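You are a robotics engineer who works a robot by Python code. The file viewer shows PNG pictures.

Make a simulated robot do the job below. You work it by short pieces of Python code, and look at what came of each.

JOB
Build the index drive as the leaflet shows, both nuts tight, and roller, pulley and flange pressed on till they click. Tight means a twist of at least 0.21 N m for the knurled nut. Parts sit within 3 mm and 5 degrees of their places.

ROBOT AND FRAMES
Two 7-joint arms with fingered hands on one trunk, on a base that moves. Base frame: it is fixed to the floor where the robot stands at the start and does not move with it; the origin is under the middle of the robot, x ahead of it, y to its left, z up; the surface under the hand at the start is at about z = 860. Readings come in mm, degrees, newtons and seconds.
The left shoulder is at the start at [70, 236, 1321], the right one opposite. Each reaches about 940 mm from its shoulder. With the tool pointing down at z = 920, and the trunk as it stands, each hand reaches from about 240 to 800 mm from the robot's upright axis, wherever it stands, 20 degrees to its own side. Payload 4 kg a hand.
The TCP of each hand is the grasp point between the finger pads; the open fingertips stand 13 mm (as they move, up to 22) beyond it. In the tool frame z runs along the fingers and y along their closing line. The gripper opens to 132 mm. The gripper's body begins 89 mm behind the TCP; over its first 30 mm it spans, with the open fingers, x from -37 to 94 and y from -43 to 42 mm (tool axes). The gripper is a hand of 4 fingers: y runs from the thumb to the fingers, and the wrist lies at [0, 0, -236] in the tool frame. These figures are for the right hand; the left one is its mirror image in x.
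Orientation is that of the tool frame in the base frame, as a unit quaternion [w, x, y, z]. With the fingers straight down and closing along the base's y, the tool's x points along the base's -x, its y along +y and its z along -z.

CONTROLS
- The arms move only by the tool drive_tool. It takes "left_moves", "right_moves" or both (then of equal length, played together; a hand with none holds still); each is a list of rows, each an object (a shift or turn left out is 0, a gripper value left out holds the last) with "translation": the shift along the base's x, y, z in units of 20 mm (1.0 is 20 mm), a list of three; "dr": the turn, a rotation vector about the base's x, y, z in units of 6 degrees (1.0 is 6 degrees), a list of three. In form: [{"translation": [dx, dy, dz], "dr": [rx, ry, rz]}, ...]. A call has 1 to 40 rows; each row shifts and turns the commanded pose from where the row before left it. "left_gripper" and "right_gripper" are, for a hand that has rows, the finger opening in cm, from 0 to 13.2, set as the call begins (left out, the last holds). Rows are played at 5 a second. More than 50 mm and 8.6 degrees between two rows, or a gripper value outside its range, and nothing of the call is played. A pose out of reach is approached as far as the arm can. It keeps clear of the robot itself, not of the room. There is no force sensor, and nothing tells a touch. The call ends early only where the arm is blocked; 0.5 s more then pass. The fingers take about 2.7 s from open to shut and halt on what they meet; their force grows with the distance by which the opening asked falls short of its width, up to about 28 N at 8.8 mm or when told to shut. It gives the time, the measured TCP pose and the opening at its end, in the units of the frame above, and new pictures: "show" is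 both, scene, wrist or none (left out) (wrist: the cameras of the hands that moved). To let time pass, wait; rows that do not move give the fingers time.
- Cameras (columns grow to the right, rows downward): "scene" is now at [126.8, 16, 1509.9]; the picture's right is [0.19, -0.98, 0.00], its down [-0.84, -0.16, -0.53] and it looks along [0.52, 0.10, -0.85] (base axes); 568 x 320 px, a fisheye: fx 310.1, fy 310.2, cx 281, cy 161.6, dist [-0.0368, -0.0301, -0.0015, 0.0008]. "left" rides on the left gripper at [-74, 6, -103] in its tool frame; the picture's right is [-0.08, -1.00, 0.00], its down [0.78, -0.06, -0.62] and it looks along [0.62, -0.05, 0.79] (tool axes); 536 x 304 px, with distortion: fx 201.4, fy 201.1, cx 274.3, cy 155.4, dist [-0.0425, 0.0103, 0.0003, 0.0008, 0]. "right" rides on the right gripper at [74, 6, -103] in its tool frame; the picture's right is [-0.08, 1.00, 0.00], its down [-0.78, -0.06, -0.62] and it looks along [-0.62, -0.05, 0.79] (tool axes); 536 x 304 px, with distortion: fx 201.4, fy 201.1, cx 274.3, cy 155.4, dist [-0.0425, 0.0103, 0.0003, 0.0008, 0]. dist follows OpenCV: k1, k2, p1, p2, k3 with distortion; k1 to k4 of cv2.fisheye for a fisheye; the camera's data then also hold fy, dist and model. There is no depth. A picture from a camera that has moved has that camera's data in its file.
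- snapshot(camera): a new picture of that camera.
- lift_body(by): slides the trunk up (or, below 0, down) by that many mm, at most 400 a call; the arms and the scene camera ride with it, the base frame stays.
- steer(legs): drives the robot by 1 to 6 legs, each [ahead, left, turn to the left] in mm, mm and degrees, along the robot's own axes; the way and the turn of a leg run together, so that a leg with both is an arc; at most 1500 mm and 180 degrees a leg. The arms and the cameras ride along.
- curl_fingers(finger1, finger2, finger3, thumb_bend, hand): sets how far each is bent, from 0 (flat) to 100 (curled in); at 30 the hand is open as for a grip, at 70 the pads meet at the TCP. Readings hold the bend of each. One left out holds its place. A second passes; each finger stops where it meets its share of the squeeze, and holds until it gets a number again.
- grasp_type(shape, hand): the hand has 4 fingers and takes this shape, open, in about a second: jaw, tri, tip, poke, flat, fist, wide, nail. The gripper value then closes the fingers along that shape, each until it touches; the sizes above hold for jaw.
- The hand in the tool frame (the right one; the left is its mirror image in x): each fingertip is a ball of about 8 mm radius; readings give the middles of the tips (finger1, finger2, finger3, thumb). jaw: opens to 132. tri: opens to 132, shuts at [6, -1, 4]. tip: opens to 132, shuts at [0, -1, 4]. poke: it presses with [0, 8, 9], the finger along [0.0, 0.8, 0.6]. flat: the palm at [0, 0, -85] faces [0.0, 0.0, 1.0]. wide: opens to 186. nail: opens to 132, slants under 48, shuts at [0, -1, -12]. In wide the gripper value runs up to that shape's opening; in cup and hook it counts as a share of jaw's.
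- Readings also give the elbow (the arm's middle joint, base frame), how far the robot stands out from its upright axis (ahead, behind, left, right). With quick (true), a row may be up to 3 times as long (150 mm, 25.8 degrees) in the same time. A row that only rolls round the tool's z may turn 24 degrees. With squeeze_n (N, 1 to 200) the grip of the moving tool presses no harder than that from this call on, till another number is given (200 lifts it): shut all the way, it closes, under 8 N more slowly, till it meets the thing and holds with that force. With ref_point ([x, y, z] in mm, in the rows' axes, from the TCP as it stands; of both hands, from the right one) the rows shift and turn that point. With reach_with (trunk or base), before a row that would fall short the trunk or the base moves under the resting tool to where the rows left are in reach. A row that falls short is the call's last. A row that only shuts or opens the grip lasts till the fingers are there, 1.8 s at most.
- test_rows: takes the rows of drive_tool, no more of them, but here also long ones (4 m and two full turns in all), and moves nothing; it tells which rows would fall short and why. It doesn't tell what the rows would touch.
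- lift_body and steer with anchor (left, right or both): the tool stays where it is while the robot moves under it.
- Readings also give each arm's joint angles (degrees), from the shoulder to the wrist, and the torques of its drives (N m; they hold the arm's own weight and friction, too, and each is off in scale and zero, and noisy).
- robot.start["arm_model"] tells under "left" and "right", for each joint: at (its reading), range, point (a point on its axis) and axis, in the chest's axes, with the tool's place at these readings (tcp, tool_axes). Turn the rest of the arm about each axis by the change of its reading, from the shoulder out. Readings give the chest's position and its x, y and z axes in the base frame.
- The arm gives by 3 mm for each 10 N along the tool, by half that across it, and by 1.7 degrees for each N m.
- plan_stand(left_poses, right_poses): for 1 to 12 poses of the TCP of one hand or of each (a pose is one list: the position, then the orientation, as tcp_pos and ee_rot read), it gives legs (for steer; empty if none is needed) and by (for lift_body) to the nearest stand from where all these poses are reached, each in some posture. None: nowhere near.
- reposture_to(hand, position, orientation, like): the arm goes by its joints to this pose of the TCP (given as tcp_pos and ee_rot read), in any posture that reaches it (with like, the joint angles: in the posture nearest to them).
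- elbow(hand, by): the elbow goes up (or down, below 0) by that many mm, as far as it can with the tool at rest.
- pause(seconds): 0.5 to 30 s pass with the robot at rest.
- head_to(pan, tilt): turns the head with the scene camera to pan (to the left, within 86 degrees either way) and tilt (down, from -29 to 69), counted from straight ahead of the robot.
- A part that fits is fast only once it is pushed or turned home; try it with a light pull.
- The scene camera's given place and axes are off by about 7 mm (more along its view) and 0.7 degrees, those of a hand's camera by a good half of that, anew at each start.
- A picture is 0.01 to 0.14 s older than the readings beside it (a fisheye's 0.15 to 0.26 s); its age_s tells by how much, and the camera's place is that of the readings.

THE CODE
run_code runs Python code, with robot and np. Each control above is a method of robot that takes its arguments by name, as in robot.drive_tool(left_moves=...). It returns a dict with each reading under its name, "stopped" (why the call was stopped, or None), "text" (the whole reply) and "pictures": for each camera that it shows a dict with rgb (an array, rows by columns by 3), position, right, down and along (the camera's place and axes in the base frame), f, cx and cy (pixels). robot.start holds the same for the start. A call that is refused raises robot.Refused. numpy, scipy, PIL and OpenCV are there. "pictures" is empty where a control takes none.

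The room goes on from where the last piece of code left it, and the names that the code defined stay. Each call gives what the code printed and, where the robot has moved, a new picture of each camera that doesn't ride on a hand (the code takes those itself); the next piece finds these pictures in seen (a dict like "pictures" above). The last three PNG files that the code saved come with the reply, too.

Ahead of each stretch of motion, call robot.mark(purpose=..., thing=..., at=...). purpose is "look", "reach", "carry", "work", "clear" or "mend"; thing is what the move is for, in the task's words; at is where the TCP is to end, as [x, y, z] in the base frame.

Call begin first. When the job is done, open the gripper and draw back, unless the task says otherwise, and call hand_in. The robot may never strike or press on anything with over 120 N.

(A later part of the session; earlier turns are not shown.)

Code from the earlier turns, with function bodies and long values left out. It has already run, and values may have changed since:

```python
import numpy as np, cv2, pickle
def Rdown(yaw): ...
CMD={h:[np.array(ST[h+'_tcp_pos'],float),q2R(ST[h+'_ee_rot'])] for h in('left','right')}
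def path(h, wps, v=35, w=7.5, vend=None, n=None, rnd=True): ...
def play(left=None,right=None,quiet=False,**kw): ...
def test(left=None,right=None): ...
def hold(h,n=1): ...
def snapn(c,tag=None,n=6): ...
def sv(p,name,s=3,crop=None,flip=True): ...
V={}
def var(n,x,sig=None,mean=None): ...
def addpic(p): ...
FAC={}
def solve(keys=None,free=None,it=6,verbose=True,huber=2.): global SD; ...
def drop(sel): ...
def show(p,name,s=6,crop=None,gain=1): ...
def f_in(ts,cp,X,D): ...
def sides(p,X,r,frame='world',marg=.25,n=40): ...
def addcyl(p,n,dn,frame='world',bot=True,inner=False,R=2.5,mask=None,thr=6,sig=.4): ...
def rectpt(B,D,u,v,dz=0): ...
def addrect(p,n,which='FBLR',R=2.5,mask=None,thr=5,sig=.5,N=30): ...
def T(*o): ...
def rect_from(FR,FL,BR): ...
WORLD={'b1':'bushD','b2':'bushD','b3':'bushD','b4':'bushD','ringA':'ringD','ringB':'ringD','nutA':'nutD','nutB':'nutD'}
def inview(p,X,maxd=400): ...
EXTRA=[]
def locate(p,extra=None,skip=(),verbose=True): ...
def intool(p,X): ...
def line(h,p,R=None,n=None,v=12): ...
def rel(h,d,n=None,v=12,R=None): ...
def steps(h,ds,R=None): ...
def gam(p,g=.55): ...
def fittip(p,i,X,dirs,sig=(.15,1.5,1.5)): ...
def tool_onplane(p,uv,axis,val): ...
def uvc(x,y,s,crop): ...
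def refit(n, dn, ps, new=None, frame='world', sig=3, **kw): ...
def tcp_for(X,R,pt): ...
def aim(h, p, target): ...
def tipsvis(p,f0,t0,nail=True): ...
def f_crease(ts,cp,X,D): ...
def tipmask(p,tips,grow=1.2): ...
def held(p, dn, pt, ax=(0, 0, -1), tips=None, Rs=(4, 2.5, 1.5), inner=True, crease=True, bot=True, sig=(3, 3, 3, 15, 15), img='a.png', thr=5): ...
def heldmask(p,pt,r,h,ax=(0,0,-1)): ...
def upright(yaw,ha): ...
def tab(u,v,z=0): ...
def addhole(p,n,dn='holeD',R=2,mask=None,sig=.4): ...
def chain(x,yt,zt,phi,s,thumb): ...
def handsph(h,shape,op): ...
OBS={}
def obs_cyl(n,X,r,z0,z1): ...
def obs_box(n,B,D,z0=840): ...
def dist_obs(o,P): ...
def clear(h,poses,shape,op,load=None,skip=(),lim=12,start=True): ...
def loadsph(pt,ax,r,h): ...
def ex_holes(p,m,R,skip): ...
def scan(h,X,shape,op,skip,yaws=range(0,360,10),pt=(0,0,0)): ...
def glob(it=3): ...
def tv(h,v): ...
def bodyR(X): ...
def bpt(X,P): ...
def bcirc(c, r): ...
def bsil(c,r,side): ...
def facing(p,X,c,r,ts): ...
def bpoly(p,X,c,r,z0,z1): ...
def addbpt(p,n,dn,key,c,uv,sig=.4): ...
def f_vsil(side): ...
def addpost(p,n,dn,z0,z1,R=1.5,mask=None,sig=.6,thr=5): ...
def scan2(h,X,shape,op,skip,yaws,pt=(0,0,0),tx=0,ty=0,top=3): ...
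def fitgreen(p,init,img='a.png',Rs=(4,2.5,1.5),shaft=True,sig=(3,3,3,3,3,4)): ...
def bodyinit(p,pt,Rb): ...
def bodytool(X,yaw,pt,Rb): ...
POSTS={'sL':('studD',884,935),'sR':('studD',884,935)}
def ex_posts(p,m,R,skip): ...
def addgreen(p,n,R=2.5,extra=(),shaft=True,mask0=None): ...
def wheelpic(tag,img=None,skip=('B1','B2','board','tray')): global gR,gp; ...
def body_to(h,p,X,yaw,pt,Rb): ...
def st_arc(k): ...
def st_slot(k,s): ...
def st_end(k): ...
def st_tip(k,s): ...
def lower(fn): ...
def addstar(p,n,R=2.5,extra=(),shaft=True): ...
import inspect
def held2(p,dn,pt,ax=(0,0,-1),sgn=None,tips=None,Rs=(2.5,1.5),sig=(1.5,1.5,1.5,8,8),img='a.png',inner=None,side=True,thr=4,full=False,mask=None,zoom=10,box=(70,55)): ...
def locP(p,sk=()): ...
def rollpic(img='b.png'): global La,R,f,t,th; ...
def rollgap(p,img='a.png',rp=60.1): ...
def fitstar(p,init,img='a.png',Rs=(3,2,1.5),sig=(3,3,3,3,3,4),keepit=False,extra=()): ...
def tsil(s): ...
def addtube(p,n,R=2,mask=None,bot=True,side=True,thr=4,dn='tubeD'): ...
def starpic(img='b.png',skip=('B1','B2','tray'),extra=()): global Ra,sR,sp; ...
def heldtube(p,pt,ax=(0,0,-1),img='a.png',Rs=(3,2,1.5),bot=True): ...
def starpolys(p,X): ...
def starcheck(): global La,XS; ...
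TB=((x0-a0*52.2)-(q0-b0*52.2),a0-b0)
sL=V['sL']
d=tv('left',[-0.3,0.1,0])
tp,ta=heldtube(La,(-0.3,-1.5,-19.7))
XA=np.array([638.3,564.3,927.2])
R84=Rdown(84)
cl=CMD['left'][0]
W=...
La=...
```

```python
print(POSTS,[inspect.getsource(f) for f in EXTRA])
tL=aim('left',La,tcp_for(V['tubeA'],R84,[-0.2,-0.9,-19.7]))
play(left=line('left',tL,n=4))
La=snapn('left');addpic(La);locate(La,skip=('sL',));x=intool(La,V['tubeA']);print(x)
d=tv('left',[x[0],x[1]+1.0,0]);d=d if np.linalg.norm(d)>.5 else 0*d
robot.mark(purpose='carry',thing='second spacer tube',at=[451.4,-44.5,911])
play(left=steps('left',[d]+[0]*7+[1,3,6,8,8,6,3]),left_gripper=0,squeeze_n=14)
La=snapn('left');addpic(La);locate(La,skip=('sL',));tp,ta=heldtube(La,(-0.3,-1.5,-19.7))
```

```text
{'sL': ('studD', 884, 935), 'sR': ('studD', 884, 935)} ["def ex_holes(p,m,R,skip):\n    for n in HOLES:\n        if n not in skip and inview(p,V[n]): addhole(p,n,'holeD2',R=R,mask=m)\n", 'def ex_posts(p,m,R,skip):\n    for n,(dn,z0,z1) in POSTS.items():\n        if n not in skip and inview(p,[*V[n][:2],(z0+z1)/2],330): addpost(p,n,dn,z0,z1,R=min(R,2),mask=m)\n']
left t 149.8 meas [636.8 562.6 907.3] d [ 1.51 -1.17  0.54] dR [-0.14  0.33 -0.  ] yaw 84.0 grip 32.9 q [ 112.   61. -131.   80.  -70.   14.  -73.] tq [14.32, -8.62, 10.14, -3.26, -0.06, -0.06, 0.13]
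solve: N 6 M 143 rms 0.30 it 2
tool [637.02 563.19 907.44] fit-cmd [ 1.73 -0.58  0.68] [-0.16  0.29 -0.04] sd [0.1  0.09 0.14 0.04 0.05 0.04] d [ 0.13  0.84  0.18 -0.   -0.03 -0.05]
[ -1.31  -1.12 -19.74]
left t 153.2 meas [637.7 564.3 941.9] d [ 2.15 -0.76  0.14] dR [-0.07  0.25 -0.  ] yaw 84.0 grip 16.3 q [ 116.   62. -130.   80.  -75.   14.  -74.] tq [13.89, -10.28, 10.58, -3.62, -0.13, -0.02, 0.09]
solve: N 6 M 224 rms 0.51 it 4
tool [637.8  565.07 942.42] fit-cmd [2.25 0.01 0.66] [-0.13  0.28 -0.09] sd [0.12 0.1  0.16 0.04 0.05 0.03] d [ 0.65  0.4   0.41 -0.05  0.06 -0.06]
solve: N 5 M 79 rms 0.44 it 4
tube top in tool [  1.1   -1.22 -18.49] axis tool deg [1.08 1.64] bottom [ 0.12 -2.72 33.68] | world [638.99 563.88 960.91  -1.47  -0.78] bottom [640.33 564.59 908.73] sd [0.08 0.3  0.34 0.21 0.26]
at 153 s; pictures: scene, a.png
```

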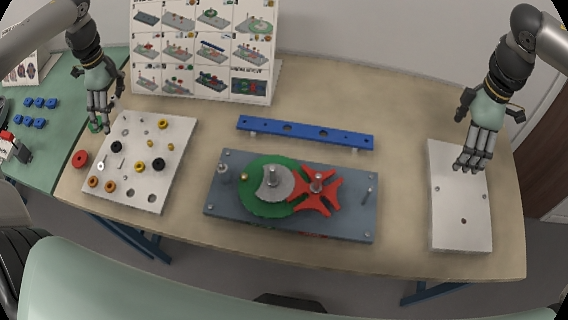

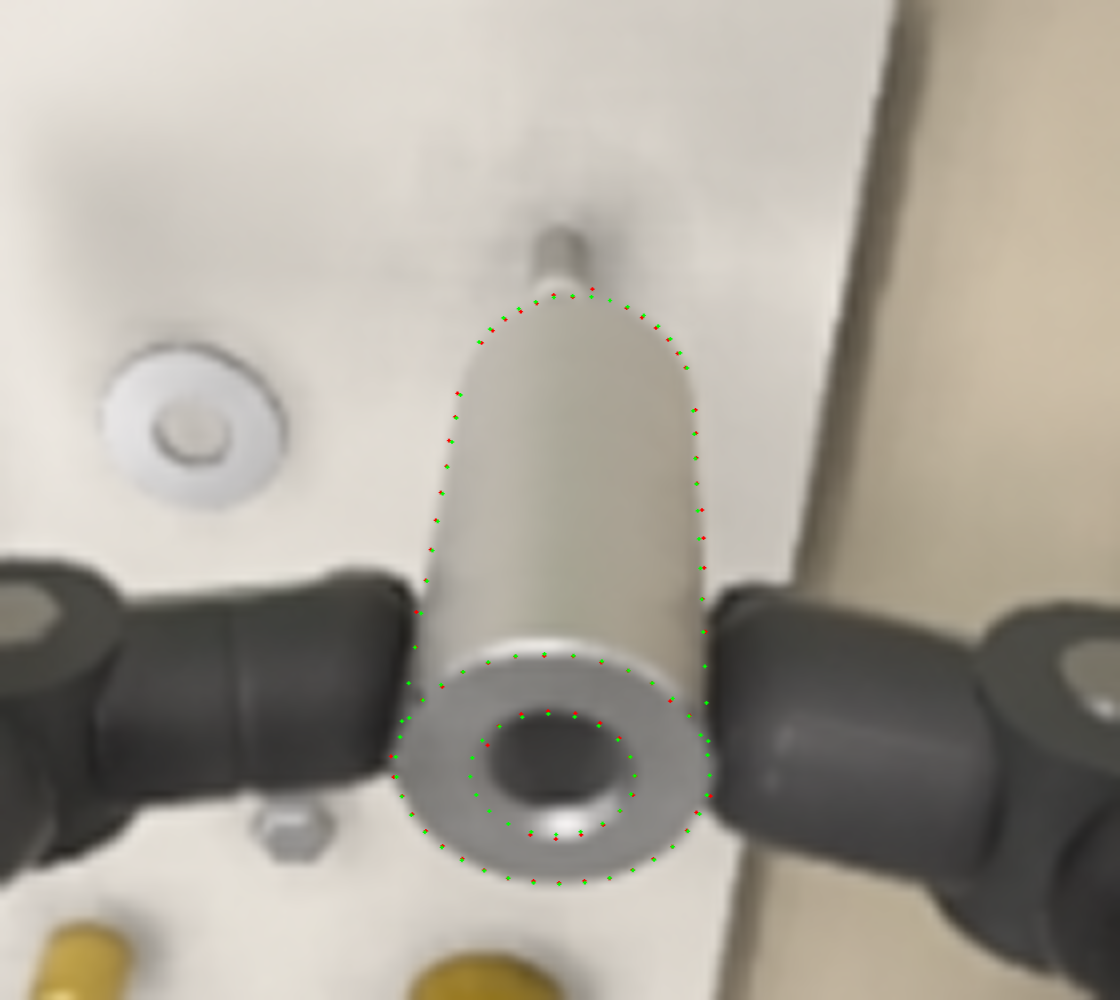

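```python
del POSTS['sL'];OBS.pop('tubeA');obs_cyl('pegA',V['tubeA'],3,870,893)
tb=tp-ta*52.2+TB[0];tax=ta+TB[1]*.8;sR_=V['sR'];RtR=upright(84,tax)
PL=tcp_for([sR_[0]-1.5,sR_[1]+.3,954.6+5],RtR,tb)
cl=CMD['left'][0]
W=path('left',[(cl+[-10,-25,20],None),([585,400,990],None),([525,100,1008],RtR),(PL+[10,15,10],None),(PL,None)],v=42)
clear('left',W,'nail',17,load=loadsph(tp,ta,11,52))
if test(W):
    play(left=W)
    La=snapn('left');locP(La);tp,ta=heldtube(La,(-0.3,-1.5,-19.7));print(tp-ta*52.2+TB[0],'stud in tool',intool(La,V['sR']));show(gam(La,.7),'c.png',3)
```

```text
clearance {'studR': (np.float64(3.4), 18, [0.0, -2.0, 22.0])}
every row is in reach
left t 157.9 meas [450.2 -43.3 992.9] d [2.17 1.04 0.99] dR [ 0.2  -0.08  0.16] yaw 84.2 grip 16.1 q [ 112.   -5. -104.  100.  -71.   21.   15.] tq [15.12, 5.65, 10.91, -3.93, -0.11, -0.02, 0.16]
solve: N 6 M 58 rms 0.36 it 3
tool [449.7  -43.78 993.19] fit-cmd [1.67 0.56 1.28] [ 0.2  -0.07  0.16] sd [0.18 0.27 0.31 0.09 0.08 0.08] d [-0.35  0.05  0.31  0.01 -0.    0.01]
solve: N 5 M 69 rms 0.58 it 6
tube top in tool [  1.35  -1.76 -18.55] axis tool deg [1.17 1.27] bottom [ 0.28 -2.91 33.63] | world [ 451.8   -45.52 1011.66    0.14   -1.69] bottom [451.67 -43.98 959.49] sd [0.1  0.33 0.37 0.23 0.3 ]
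[-0.02 -2.99 32.2 ] stud in tool [ 0.86 -2.86 38.44]
at 158 s; pictures: scene, a.png, c.png
```

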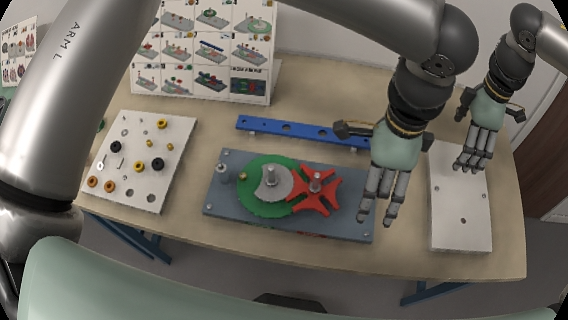

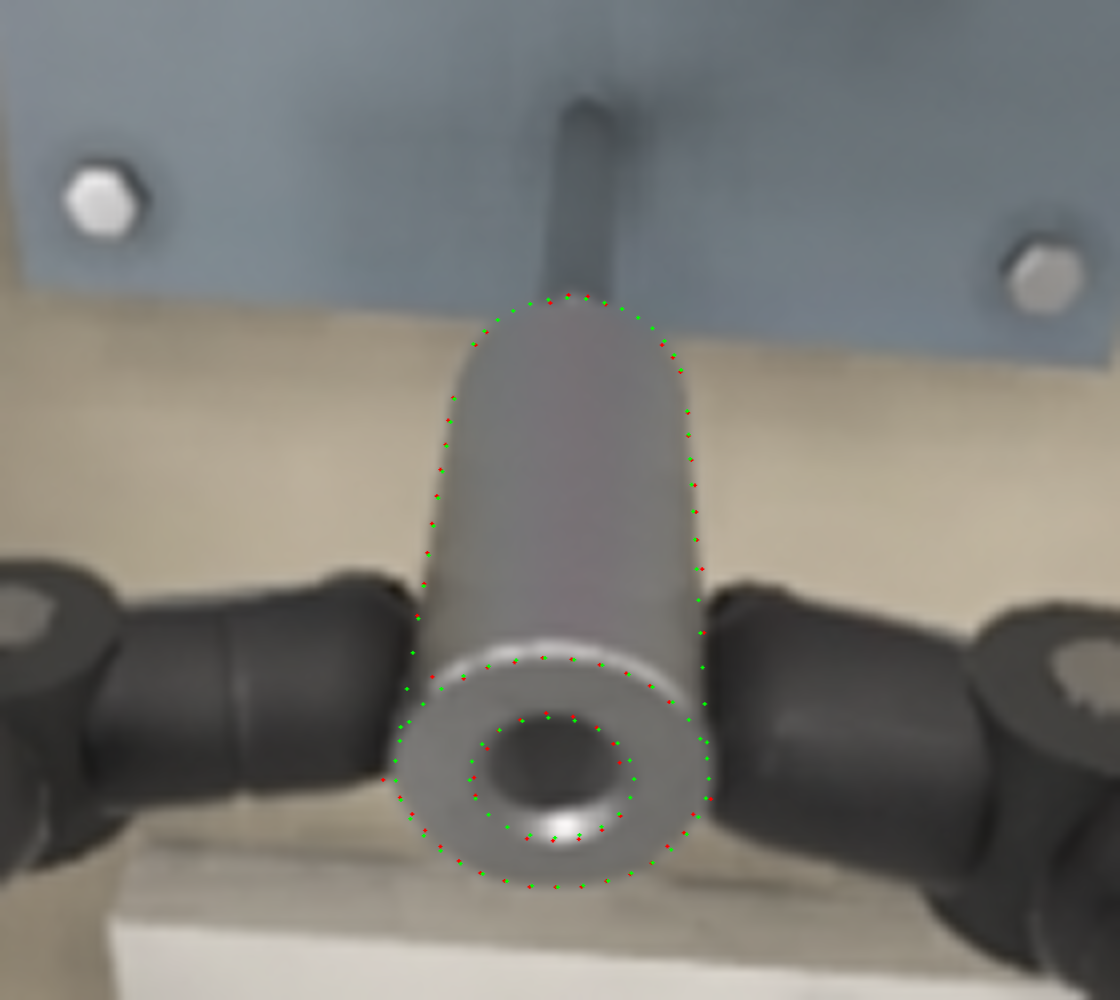

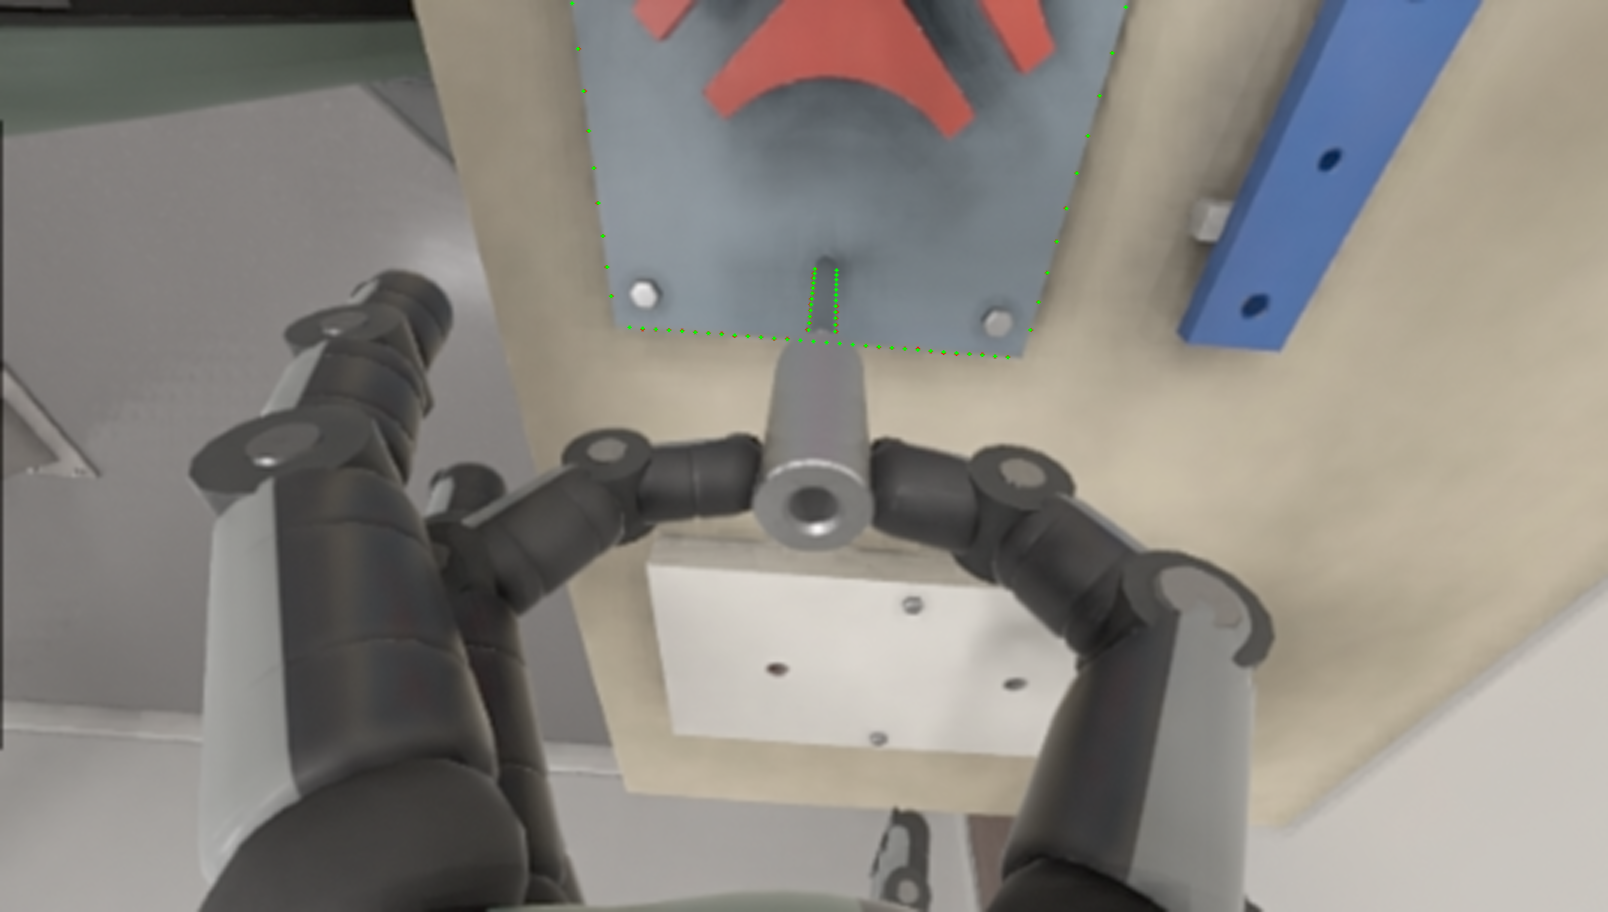

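```python
d=tv('left',[0.7,0.1,0]);tp0=tp.copy()
play(left=steps('left',[d+[0,0,-2],-2.5,-2.5,-3,-4,-4]))
La=snapn('left');t,R=locP(La,sk=('sR',));tp,ta=heldtube(La,(-0.3,-1.5,-19.7));b=tp-ta*52.2+TB[0];s=intool(La,V['sR']);print(b,'stud in tool',s)
if abs(tp[2]-tp0[2])<1.2 and t[2]-La['cmd'][0][2]<2.2:
    dz=(t+R@b)[2]-879.3;print(dz)
    play(left=steps('left',list(-dz*np.array([5,10,14,14,11,6,3])/63)))
    La=snapn('left');t,R=locP(La,sk=('sR',));print('stud in tool',intool(La,V['sR']));sv(gam(La,.7),'c.png',3)
print(V['ringA'],V['ringB'],V['ringD'])
for n in('ringA','ringB'):
    print(n);scan2('left',[*V[n][:2],874],'nail',36,[n,'tray','table'],range(24,145,12),top=3)
```

```text
left t 159.5 meas [450.3 -46.6 973.2] d [ 2.44 -1.57 -0.71] dR [ 0.28 -0.    0.16] yaw 84.2 grip 16.1 q [ 110.   -6. -105.   99.  -70.   19.   15.] tq [15.72, 4.72, 11.28, -3.28, -0.18, 0.02, 0.16]
solve: N 6 M 37 rms 0.29 it 3
tool [449.94 -45.89 974.1 ] fit-cmd [ 2.08 -0.86  0.19] [0.25 0.04 0.13] sd [0.22 0.26 0.27 0.09 0.08 0.08] d [-0.4   0.94  0.47  0.04  0.01  0.01]
solve: N 5 M 60 rms 0.60 it 4
tube top in tool [ -1.53  -1.77 -20.85] axis tool deg [-1.45  1.14] bottom [-0.21 -2.8  31.32] | world [452.44 -44.8  994.9    0.64   0.86] bottom [451.86 -45.58 942.71] sd [0.11 0.31 0.36 0.25 0.3 ]
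[-0.51 -2.88 29.89] stud in tool [-1.36 -1.92 19.39]
[620.6  436.89 886.61] [494.33 458.85 886.64] [12.8  11.12  6.64]
ringA
24 [('0.8', 'washA', [-23.0, 101.0, -11.0]), ('5.7', 'tb2', [0.0, 36.0, -16.0]), ('8.3', 'nutA', [23.0, 101.0, -11.0])]
36 [('4.0', 'washA', [-23.0, 101.0, -11.0]), ('5.5', 'tb2', [0.0, 36.0, -16.0]), ('16.0', 'oil2', [23.0, 71.0, -40.0])]
48 [('8.2', 'nutA', [-23.0, 101.0, -11.0]), ('8.2', 'oil2', [23.0, 71.0, -40.0]), ('8.2', 'tb2', [0.0, 47.0, -21.0])]
60 [('3.5', 'oil2', [0.0, 49.0, -29.0]), ('7.6', 'ringB', [23.0, 101.0, -11.0]), ('14.1', 'tb2', [0.0, 36.0, -16.0])]
72 [('-2.2', 'oil2', [0.0, 49.0, -29.0]), ('5.3', 'ringB', [23.0, 101.0, -11.0]), ('16.7', 'nutB', [23.0, 101.0, -11.0])]
84 [('-1.9', 'nutB', [23.0, 101.0, -11.0]), ('-0.8', 'oil2', [0.0, 49.0, -29.0]), ('9.5', 'ringB', [-23.0, 101.0, -11.0])]
96 [('-3.4', 'nutB', [23.0, 101.0, -11.0]), ('2.2', 'oil1', [23.0, 84.0, -27.0]), ('4.3', 'ringB', [-23.0, 101.0, -11.0])]
108 [('-6.7', 'oil1', [23.0, 84.0, -27.0]), ('0.2', 'nutB', [-23.0, 101.0, -11.0]), ('10.5', 'oil2', [-23.0, 71.0, -40.0])]
120 [('-4.9', 'nutB', [-23.0, 101.0, -11.0]), ('1.7', 'oil1', [23.0, 84.0, -27.0]), ('19.8', 'oil2', [-23.0, 65.0, -46.0])]
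132 [('-4.0', 'oil1', [-23.0, 84.0, -27.0]), ('11.5', 'nutB', [-23.0, 101.0, -11.0]), ('28.5', 'pegB', [0.0, -49.0, -21.0])]
144 [('-5.6', 'oil1', [-23.0, 84.0, -27.0]), ('18.7', 'pegB', [0.0, -49.0, -21.0]), ('31.2', 'tb2', [0.0, -28.0, -12.0])]
ringB
24 [('-8.3', 'nutB', [0.0, -38.0, -16.0]), ('-6.3', 'b2', [23.0, 101.0, -11.0]), ('3.6', 'washB', [-23.0, 101.0, -11.0])]
36 [('-4.1', 'b2', [23.0, 101.0, -11.0]), ('-3.6', 'nutB', [0.0, -49.0, -21.0]), ('2.6', 'tb1', [0.0, 36.0, -16.0])]
48 [('-4.9', 'b2', [-23.0, 101.0, -11.0]), ('2.6', 'tb1', [0.0, 36.0, -16.0]), ('5.8', 'nutB', [0.0, -49.0, -21.0])]
60 [('-5.7', 'b2', [-23.0, 101.0, -11.0]), ('5.7', 'tb1', [0.0, 36.0, -16.0]), ('10.4', 'oil2', [0.0, -51.0, -29.0])]
72 [('1.8', 'oil2', [0.0, -51.0, -29.0]), ('6.8', 'b2', [-23.0, 92.0, -19.0]), ('11.4', 'tb1', [0.0, 31.0, -13.0])]
84 [('-2.1', 'oil2', [0.0, -51.0, -29.0]), ('17.3', 'tb1', [0.0, 31.0, -13.0]), ('20.7', 'b2', [-23.0, 84.0, -27.0])]
96 [('1.5', 'oil2', [0.0, -51.0, -29.0]), ('22.8', 'tb1', [0.0, 26.0, -11.0]), ('31.5', 'nutB', [0.0, -28.0, -12.0])]
108 [('10.1', 'oil2', [0.0, -51.0, -29.0]), ('28.0', 'tb1', [0.0, 26.0, -11.0]), ('30.2', 'nutB', [0.0, 26.0, -11.0])]
120 [('20.3', 'oil2', [0.0, -51.0, -29.0]), ('25.1', 'nutB', [0.0, 26.0, -11.0]), ('26.1', 'rail1', [0.0, -49.0, -21.0])]
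132 [('16.8', 'rail1', [0.0, -49.0, -21.0]), ('19.7', 'nutB', [0.0, 26.0, -11.0]), ('29.6', 'nutA', [0.0, -51.0, -29.0])]
144 [('8.7', 'rail1', [0.0, -49.0, -21.0]), ('12.9', 'nutB', [0.0, 47.0, -21.0]), ('25.1', 'nutA', [0.0, -51.0, -29.0])]
at 160 s; pictures: scene, a.png
```

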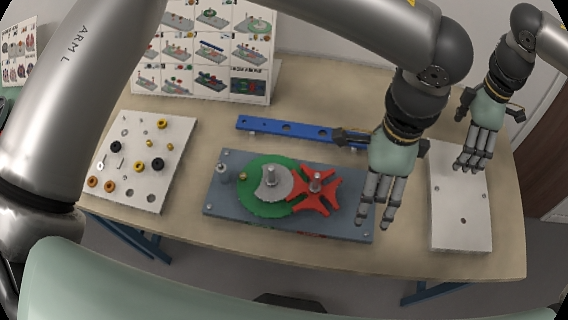

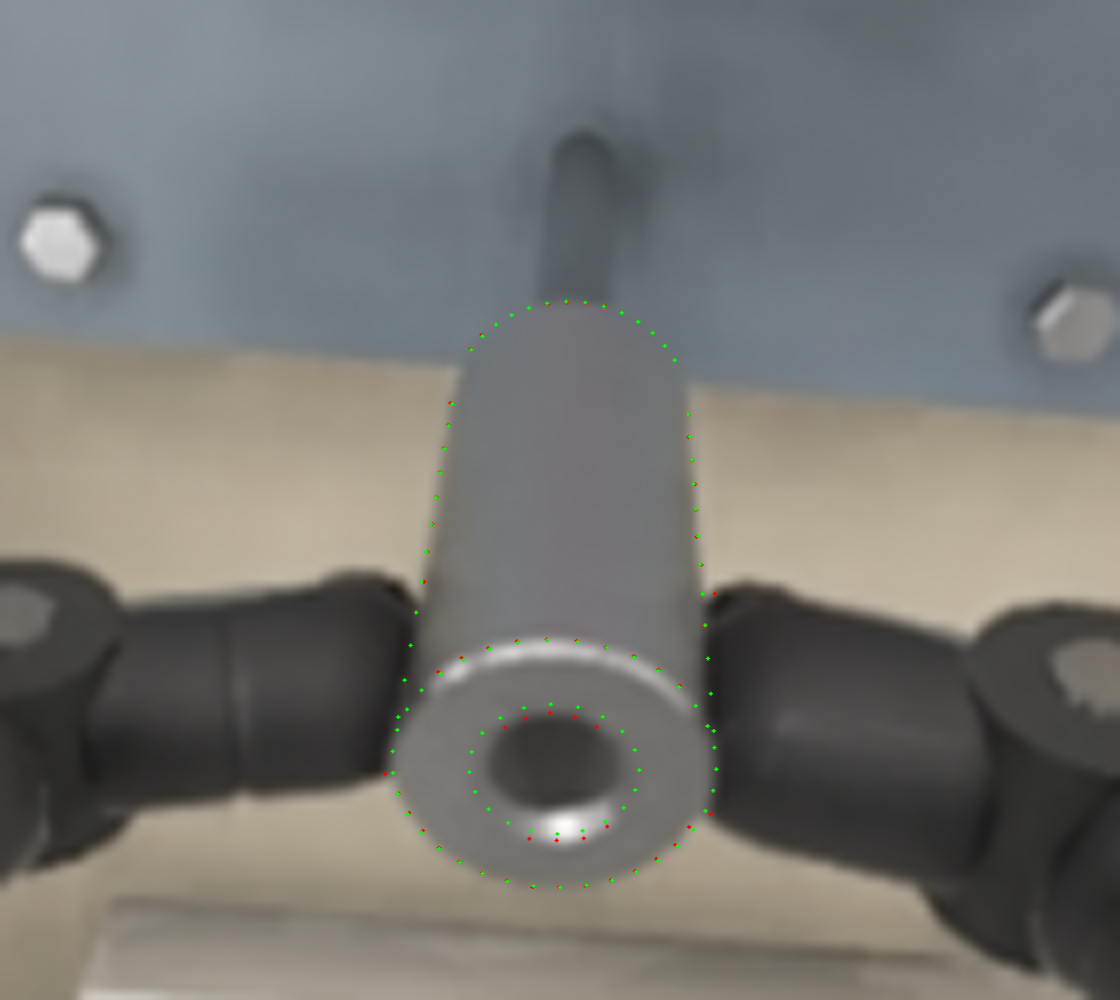

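```python
d=tv('left',[-0.8,0.6,0])
play(left=steps('left',[d+[0,0,-5],-10,-14,-14,-11,-5.7,-3]))
La=snapn('left');t,R=locP(La,sk=('sR',));print('stud in tool',intool(La,V['sR']));sv(gam(La,.7),'c.png',3)
print({k:OBS[k] for k in('oil1','oil2','nutB','ringA','washA','tb2')})
for n,ys in(('ringA',list(range(40,66,4))+list(range(140,260,10))+list(range(-60,30,10))),):
    print(n);scan2('left',[*V[n][:2],874],'nail',36,[n,'tray','table'],ys,top=3)
```

```text
left t 161.2 meas [448.9 -44.6 911.8] d [ 1.56 -0.43  0.57] dR [ 0.11 -0.16  0.16] yaw 84.2 grip 16.3 q [ 105.   -7. -111.   98.  -66.   13.   15.] tq [15.14, 3.7, 9.62, -2.49, -0.56, 0.11, 0.13]
code20:20: RuntimeWarning: invalid value encountered in cast
  for poly in extra: cv2.fillConvexPoly(M,cv2.convexHull(np.array(poly).astype(np.int32)),1)
solve: N 6 M 2 rms 0.07 it 2
tool [448.77 -44.77 912.19] fit-cmd [ 1.42 -0.6   0.96] [ 0.12 -0.12  0.14] sd [0.42 0.7  0.61 0.09 0.09 0.09] d [ 0.18 -0.02  0.11  0.   -0.   -0.  ]
stud in tool [ -0.85  -1.5  -42.54]
{'oil1': ('c', array([553.96, 392.72]), 7, 870, 897), 'oil2': ('c', array([560.25, 452.19]), 7, 870, 897), 'nutB': ('c', array([503.19, 408.67]), 15.5, 860, 890.5), 'ringA': ('c', array([620.53, 436.81]), 13, 860, np.float64(887.2974061387965)), 'washA': ('c', array([593.37, 544.17]), 10, 860, np.float64(876.2253526424959)), 'tb2': ('c', array([595.84, 478.53]), 5.5, 870, np.float64(878.3590600095749))}
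ringA
40 [('6.1', 'tb2', [0.0, 47.0, -21.0]), ('9.5', 'washA', [-23.0, 101.0, -11.0]), ('12.3', 'nutA', [-23.0, 101.0, -11.0])]
44 [('6.9', 'tb2', [0.0, 47.0, -21.0]), ('9.3', 'nutA', [-23.0, 101.0, -11.0]), ('10.2', 'oil2', [23.0, 71.0, -40.0])]
48 [('8.2', 'nutA', [-23.0, 101.0, -11.0]), ('8.2', 'oil2', [23.0, 71.0, -40.0]), ('8.2', 'tb2', [0.0, 47.0, -21.0])]
52 [('6.2', 'oil2', [23.0, 77.0, -33.0]), ('9.2', 'nutA', [-23.0, 101.0, -11.0]), ('10.0', 'tb2', [0.0, 47.0, -21.0])]
56 [('5.0', 'oil2', [23.0, 77.0, -33.0]), ('12.0', 'tb2', [0.0, 36.0, -16.0]), ('12.1', 'nutA', [-23.0, 101.0, -11.0])]
60 [('3.5', 'oil2', [0.0, 49.0, -29.0]), ('7.6', 'ringB', [23.0, 101.0, -11.0]), ('14.1', 'tb2', [0.0, 36.0, -16.0])]
64 [('1.0', 'oil2', [0.0, 49.0, -29.0]), ('4.5', 'ringB', [23.0, 101.0, -11.0]), ('16.2', 'tb2', [0.0, 36.0, -16.0])]
140 [('-6.7', 'oil1', [-23.0, 84.0, -27.0]), ('21.9', 'pegB', [0.0, -49.0, -21.0]), ('25.3', 'nutB', [-23.0, 97.0, -15.0])]
150 [('0.8', 'oil1', [-23.0, 84.0, -27.0]), ('14.2', 'pegB', [0.0, -49.0, -21.0]), ('28.3', 'tb2', [0.0, -28.0, -12.0])]
160 [('8.2', 'pegB', [0.0, -49.0, -21.0]), ('12.5', 'oil1', [-23.0, 77.0, -33.0]), ('23.6', 'tb2', [0.0, -28.0, -12.0])]
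170 [('5.7', 'pegB', [0.0, -49.0, -21.0]), ('18.6', 'tb2', [0.0, -33.0, -14.0]), ('24.3', 'oil1', [-23.0, 71.0, -40.0])]
180 [('7.9', 'pegB', [0.0, -49.0, -21.0]), ('13.4', 'tb2', [0.0, -38.0, -16.0]), ('35.4', 'oil1', [-23.0, 65.0, -46.0])]
190 [('8.2', 'tb2', [0.0, -38.0, -16.0]), ('13.7', 'pegB', [0.0, -49.0, -21.0]), ('40.4', 'oil2', [0.0, -28.0, -12.0])]
200 [('4.6', 'tb2', [0.0, -38.0, -16.0]), ('21.3', 'pegB', [0.0, -49.0, -21.0]), ('34.6', 'oil2', [0.0, -49.0, -21.0])]
210 [('3.3', 'tb2', [0.0, -38.0, -16.0]), ('26.2', 'oil2', [0.0, -49.0, -21.0]), ('29.6', 'pegB', [0.0, -49.0, -21.0])]
220 [('4.2', 'tb2', [0.0, -38.0, -16.0]), ('17.7', 'oil2', [0.0, -49.0, -21.0]), ('22.7', 'leaflet', [23.0, 101.0, -11.0])]
230 [('7.5', 'tb2', [0.0, -38.0, -16.0]), ('9.3', 'oil2', [0.0, -51.0, -29.0]), ('14.3', 'leaflet', [23.0, 101.0, -11.0])]
240 [('1.3', 'oil2', [0.0, -51.0, -29.0]), ('8.9', 'leaflet', [23.0, 101.0, -11.0]), ('12.6', 'tb2', [0.0, -38.0, -16.0])]
250 [('-4.1', 'oil2', [0.0, -51.0, -29.0]), ('6.5', 'leaflet', [23.0, 101.0, -11.0]), ('17.8', 'tb2', [0.0, -33.0, -14.0])]
-60 [('10.8', 'oil1', [0.0, -51.0, -29.0]), ('13.8', 'leaflet', [-23.0, 101.0, -11.0]), ('24.9', 'oil2', [0.0, -49.0, -21.0])]
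-50 [('11.4', 'oil1', [0.0, -51.0, -29.0]), ('21.5', 'pegB', [23.0, 71.0, -40.0]), ('21.9', 'leaflet', [-23.0, 101.0, -11.0])]
-40 [('12.5', 'pegB', [23.0, 77.0, -33.0]), ('15.7', 'oil1', [0.0, -51.0, -29.0]), ('31.9', 'leaflet', [-78.0, 6.0, -105.0])]
-30 [('6.5', 'pegB', [23.0, 77.0, -33.0]), ('20.3', 'pegA', [23.0, 101.0, -11.0]), ('22.5', 'oil1', [0.0, -51.0, -29.0])]
-20 [('7.4', 'pegB', [23.0, 77.0, -33.0]), ('14.2', 'pegA', [23.0, 101.0, -11.0]), ('22.2', 'leaflet', [-78.0, 6.0, -105.0])]
-10 [('7.2', 'washA', [23.0, 101.0, -11.0]), ('8.6', 'pegB', [0.0, 49.0, -29.0]), ('20.1', 'tb2', [0.0, 31.0, -13.0])]
0 [('0.8', 'washA', [23.0, 101.0, -11.0]), ('7.7', 'pegB', [-23.0, 84.0, -27.0]), ('14.9', 'tb2', [0.0, 36.0, -16.0])]
10 [('3.6', 'washA', [23.0, 101.0, -11.0]), ('6.3', 'pegB', [-23.0, 77.0, -33.0]), ('9.7', 'tb2', [0.0, 47.0, -21.0])]
20 [('2.1', 'washA', [-23.0, 101.0, -11.0]), ('6.3', 'tb2', [0.0, 47.0, -21.0]), ('8.6', 'nutA', [23.0, 101.0, -11.0])]
at 161 s; pictures: scene, c.png
```

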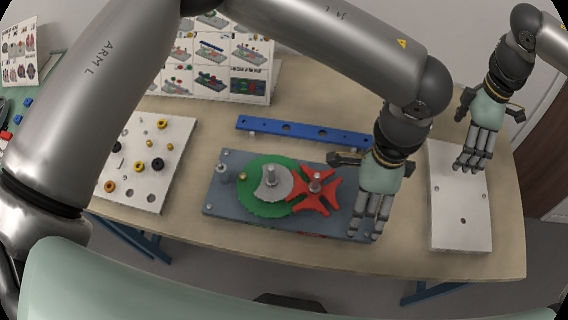

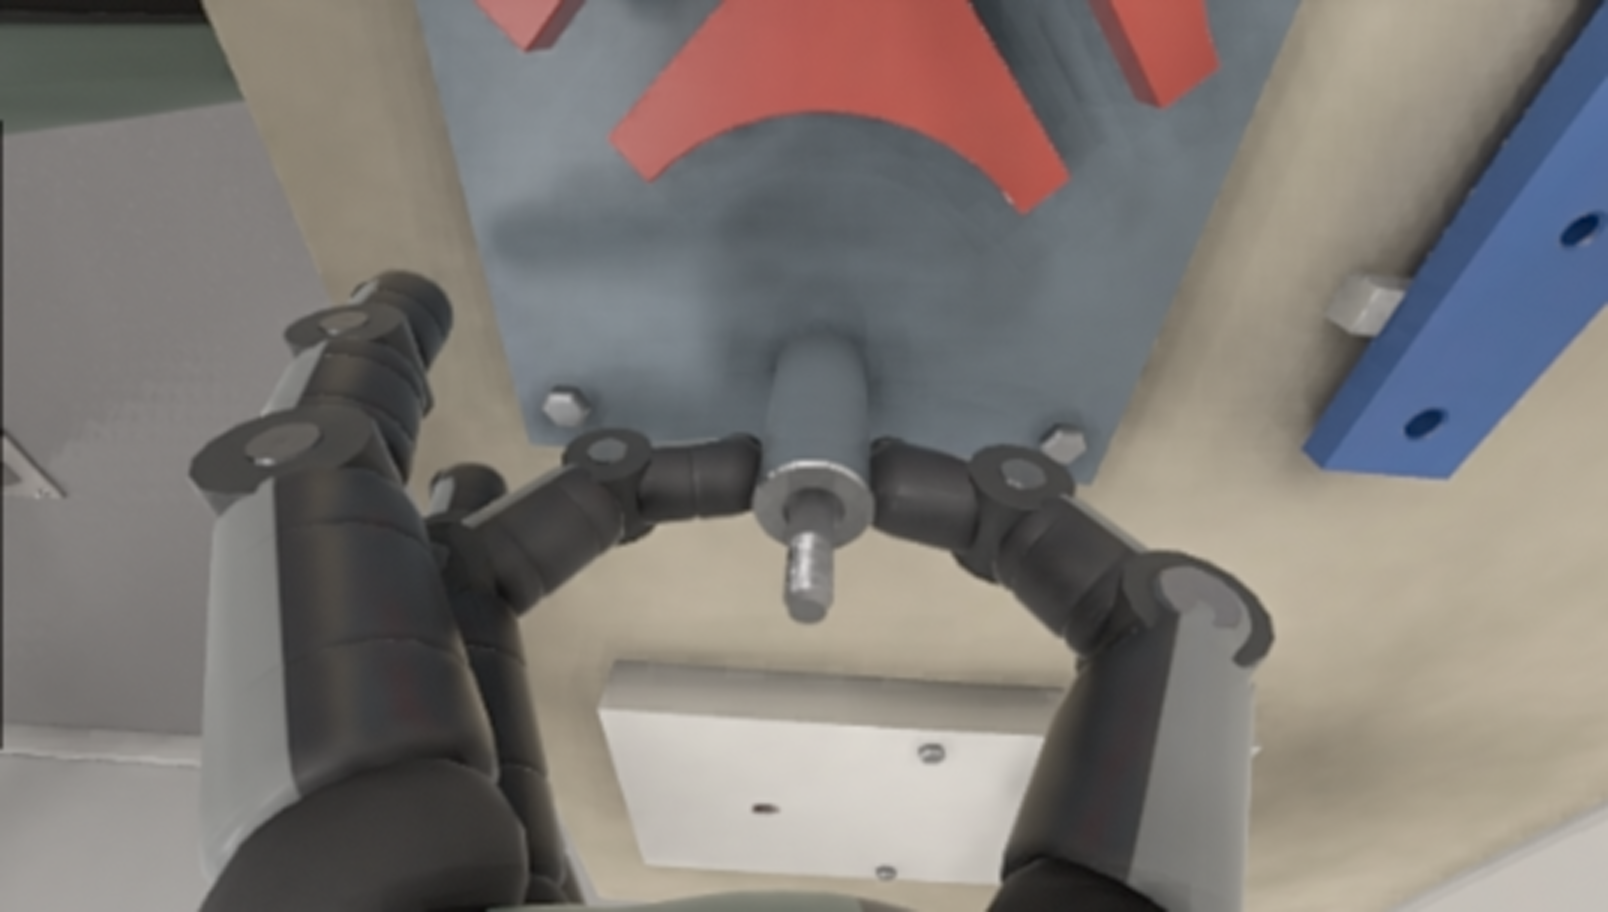

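```python
del POSTS['sR'];obs_cyl('tubeR',V['sR'],11,879,931.4)
for k in('B1','B2'): WORLD.pop(k,None)
XR=V['ringB'];RrB=Rdown(116)
robot.mark(purpose='reach',thing='yellow collar',at=[XR[0],XR[1],873])
cl=CMD['left'][0]
W=hold('left',3)+path('left',[(cl+[0,0,50],None),(cl+[12,25,78],R84),([500,250,990],Rdown(100)),([XR[0]-2,XR[1]-15,950],RrB),([XR[0]-1.7,XR[1]+.5,920],None),([XR[0]-1.7,XR[1]+.5,893],None)],v=42)
clear('left',W,'nail',36,skip=('tubeR',))
if test(W):
    play(left=W,left_gripper=3.6,squeeze_n=8)
    La=snapn('left');addpic(La);locate(La,skip=('ringB',))
    refit('ringB','ringD',[La]);print(intool(La,V['ringB']),La['tips']);show(gam(La,.8),'a.png',3)
    f,th=tipsvis(La,La['tips'][1],La['tips'][3])
```

```text
clearance {'studR': (np.float64(10.8), 0.3, [0.0, -28.0, -12.0])}
every row is in reach
left t 167.5 meas [493.4 458.2 896.2] d [ 0.77 -1.15  3.2 ] dR [ 0.28  0.23 -0.27] yaw 115.7 grip 36.8 q [ 118.   75. -132.  121.  -74.   -2.  -15.] tq [9.74, -9.4, 10.42, -0.63, -0.22, 0.03, 0.14]
solve: N 6 M 138 rms 0.44 it 3
tool [493.75 458.3  894.6 ] fit-cmd [ 1.13 -1.06  1.6 ] [ 0.15  0.17 -0.26] sd [0.06 0.07 0.06 0.04 0.04 0.04] d [-0.41  0.01 -0.67 -0.1   0.01  0.04]
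ringB [494.33 458.86 886.63] [0.02 0.03 0.03]
[-0.23 -0.78  7.96] [[-22.6 103.1 -12. ]
 [ -0.1  26.  -11.3]
 [ 23.5 103.  -12.1]
 [ -0.3 -28.1 -11.7]]
tips [ -0.11  26.25 -10.42] [ -0.3  -28.14 -12.16] z 905.06 906.71 gap 37.39 mid -0.20
at 168 s; pictures: scene, a.png
```

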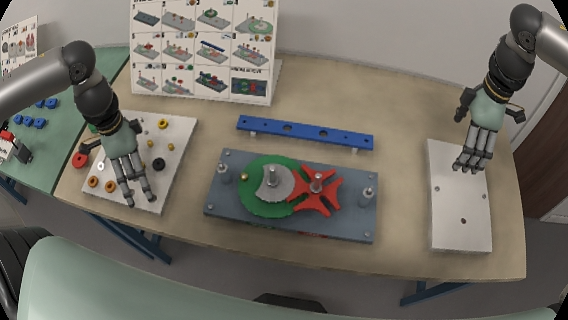

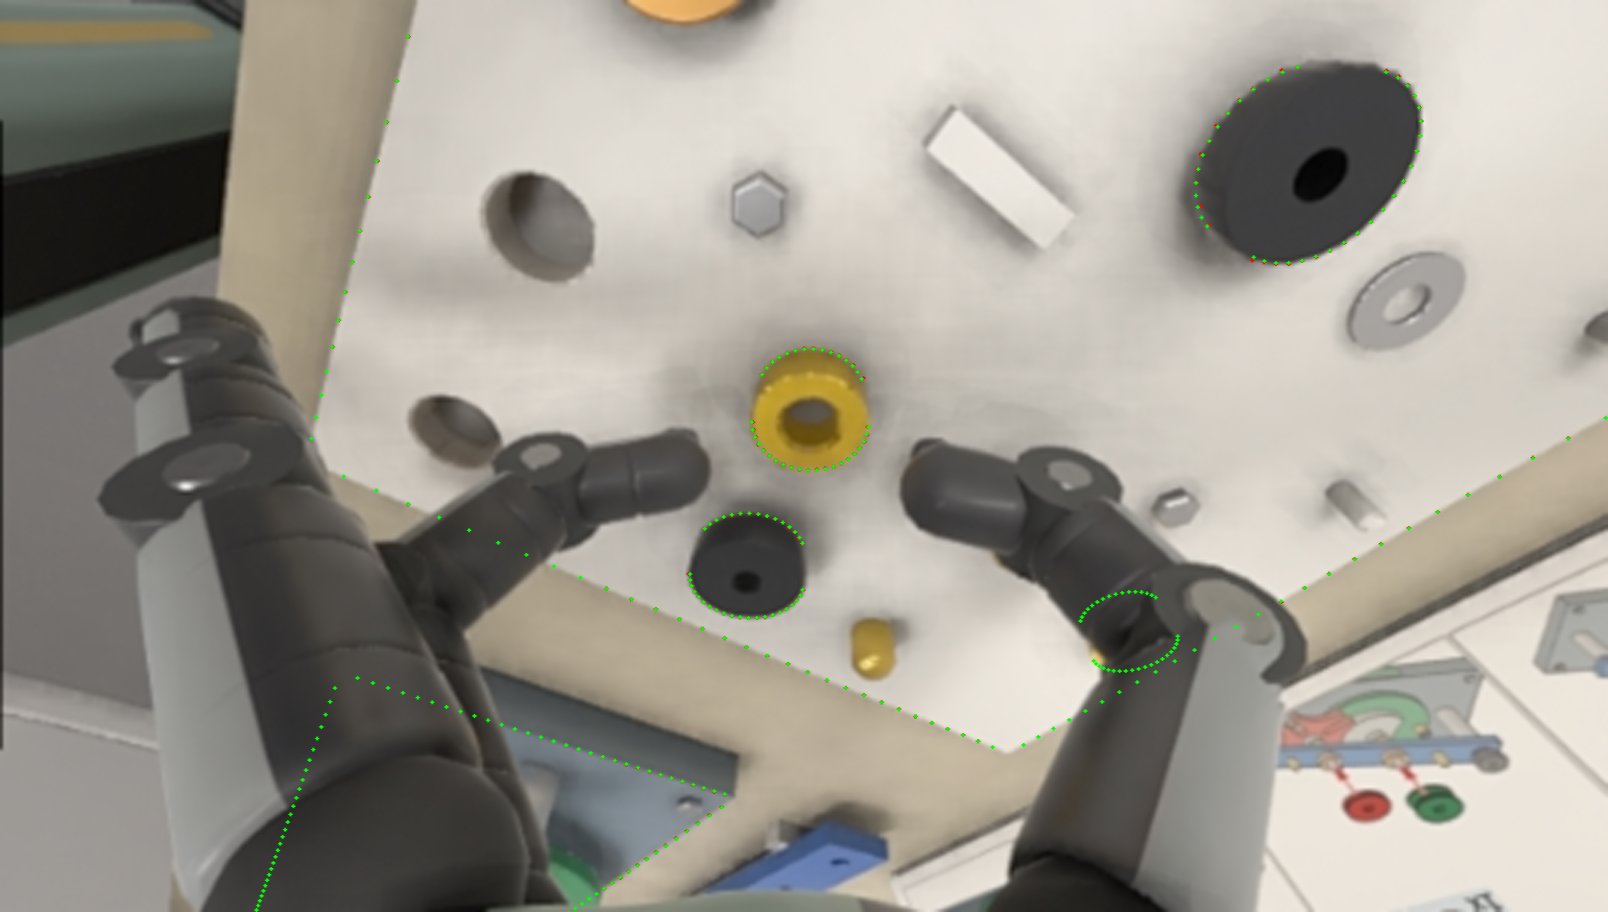

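```python
drop(lambda k:':ringB:' in k[1]);WORLD.pop('ringB')
tL=aim('left',La,tcp_for([XR[0],XR[1],873.6],RrB,[0,-0.3,0]))
play(left=line('left',tL,n=4))
La=snapn('left');addpic(La);locate(La);print(intool(La,V['ringB']),La['tips'])
f,th=tipsvis(La,La['tips'][1],La['tips'][3]);sv(gam(La,.6),'a.png',10,(190,120,350,200))
```

```text
left t 168.7 meas [494.5 459.2 872.7] d [ 1.57 -0.57  0.7 ] dR [ 0.28  0.23 -0.27] yaw 115.7 grip 37.0 q [ 112.   75. -129.  119.  -71.   -4.  -17.] tq [9.53, -6.25, 9.66, -0.44, -0.1, -0.08, 0.1]
solve: N 6 M 117 rms 0.47 it 4
tool [494.6  459.13 872.61] fit-cmd [ 1.67 -0.64  0.6 ] [ 0.15  0.15 -0.26] sd [0.06 0.07 0.05 0.04 0.04 0.05] d [-0.15 -0.09  0.24 -0.09 -0.01  0.05]
[  0.08   0.38 -14.03] [[-22.6 103.1 -12. ]
 [ -0.1  26.  -11.3]
 [ 23.5 103.  -12.1]
 [  0.  -27.8 -13.6]]
tips [ -0.11  26.15 -10.62] [ -0.02 -27.94 -12.03] z 883.26 884.6 gap 37.08 mid -0.15
at 169 s; pictures: scene, a.png
```

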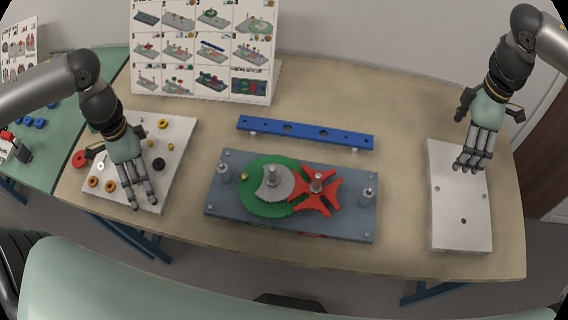

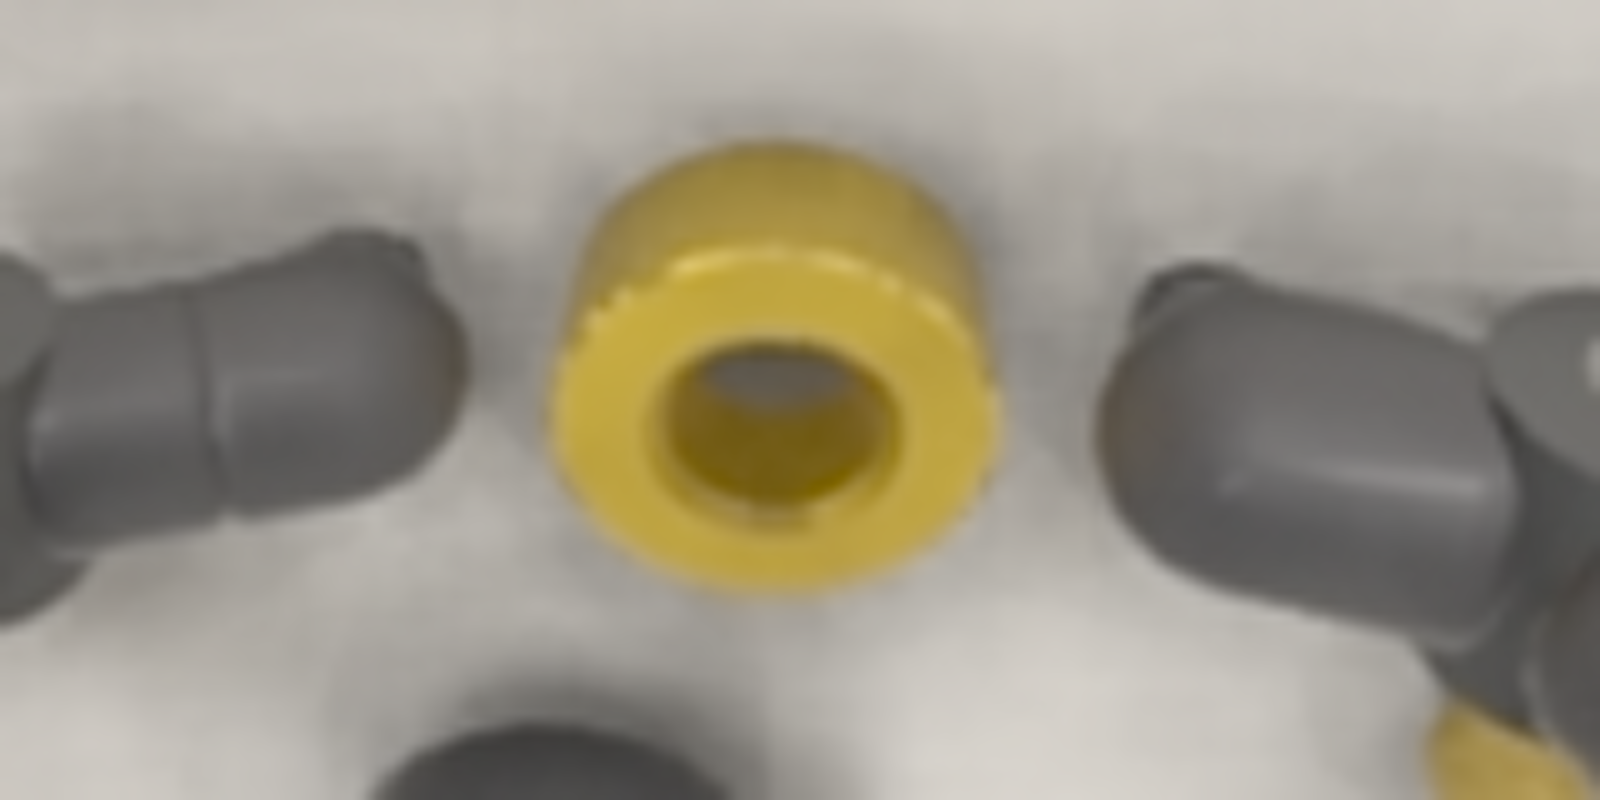

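```python
robot.mark(purpose='carry',thing='yellow collar',at=[462,57.5,917])
play(left=steps('left',[0.3,0.3,0,0,0,0,0,0,1,2,4,6,6,3]),left_gripper=0,squeeze_n=7)
La=snapn('left');addpic(La);locate(La)
f,th=tipsvis(La,La['tips'][1],La['tips'][3])
hp,ha=held2(La,'ringD',(0,-0.5,-13.5),sgn=[-1,-.6,1.6],tips=[f,th],inner=1,img='a.png')
```

```text
left t 171.9 meas [495.5 458.4 895.1] d [ 2.57 -1.37  0.5 ] dR [0.06 0.1  0.15] yaw 116.1 grip 21.0 q [ 114.   76. -127.  121.  -75.   -2.  -16.] tq [9.71, -7.64, 10.68, -0.73, -0.22, 0.05, 0.15]
solve: N 6 M 118 rms 0.52 it 4
tool [494.33 459.28 894.97] fit-cmd [ 1.39 -0.5   0.37] [0.04 0.01 0.25] sd [0.06 0.08 0.06 0.04 0.04 0.05] d [-0.56  1.03 -0.27 -0.05 -0.01  0.08]
tips [ 0.48 18.79 -9.6 ] [  0.3  -21.77 -12.34] z 904.57 907.32 gap 23.55 mid -0.74
solve: N 5 M 54 rms 0.70 it 6
held top in tool [  0.35  -0.7  -12.55] axis tool deg [-4.35  2.28] bottom [ 1.2  -1.14 -1.48] | world [495.11 459.26 907.53  -3.96   2.87] sd [0.18 0.26 0.38 1.26 1.11]
at 172 s; pictures: scene, a.png
```

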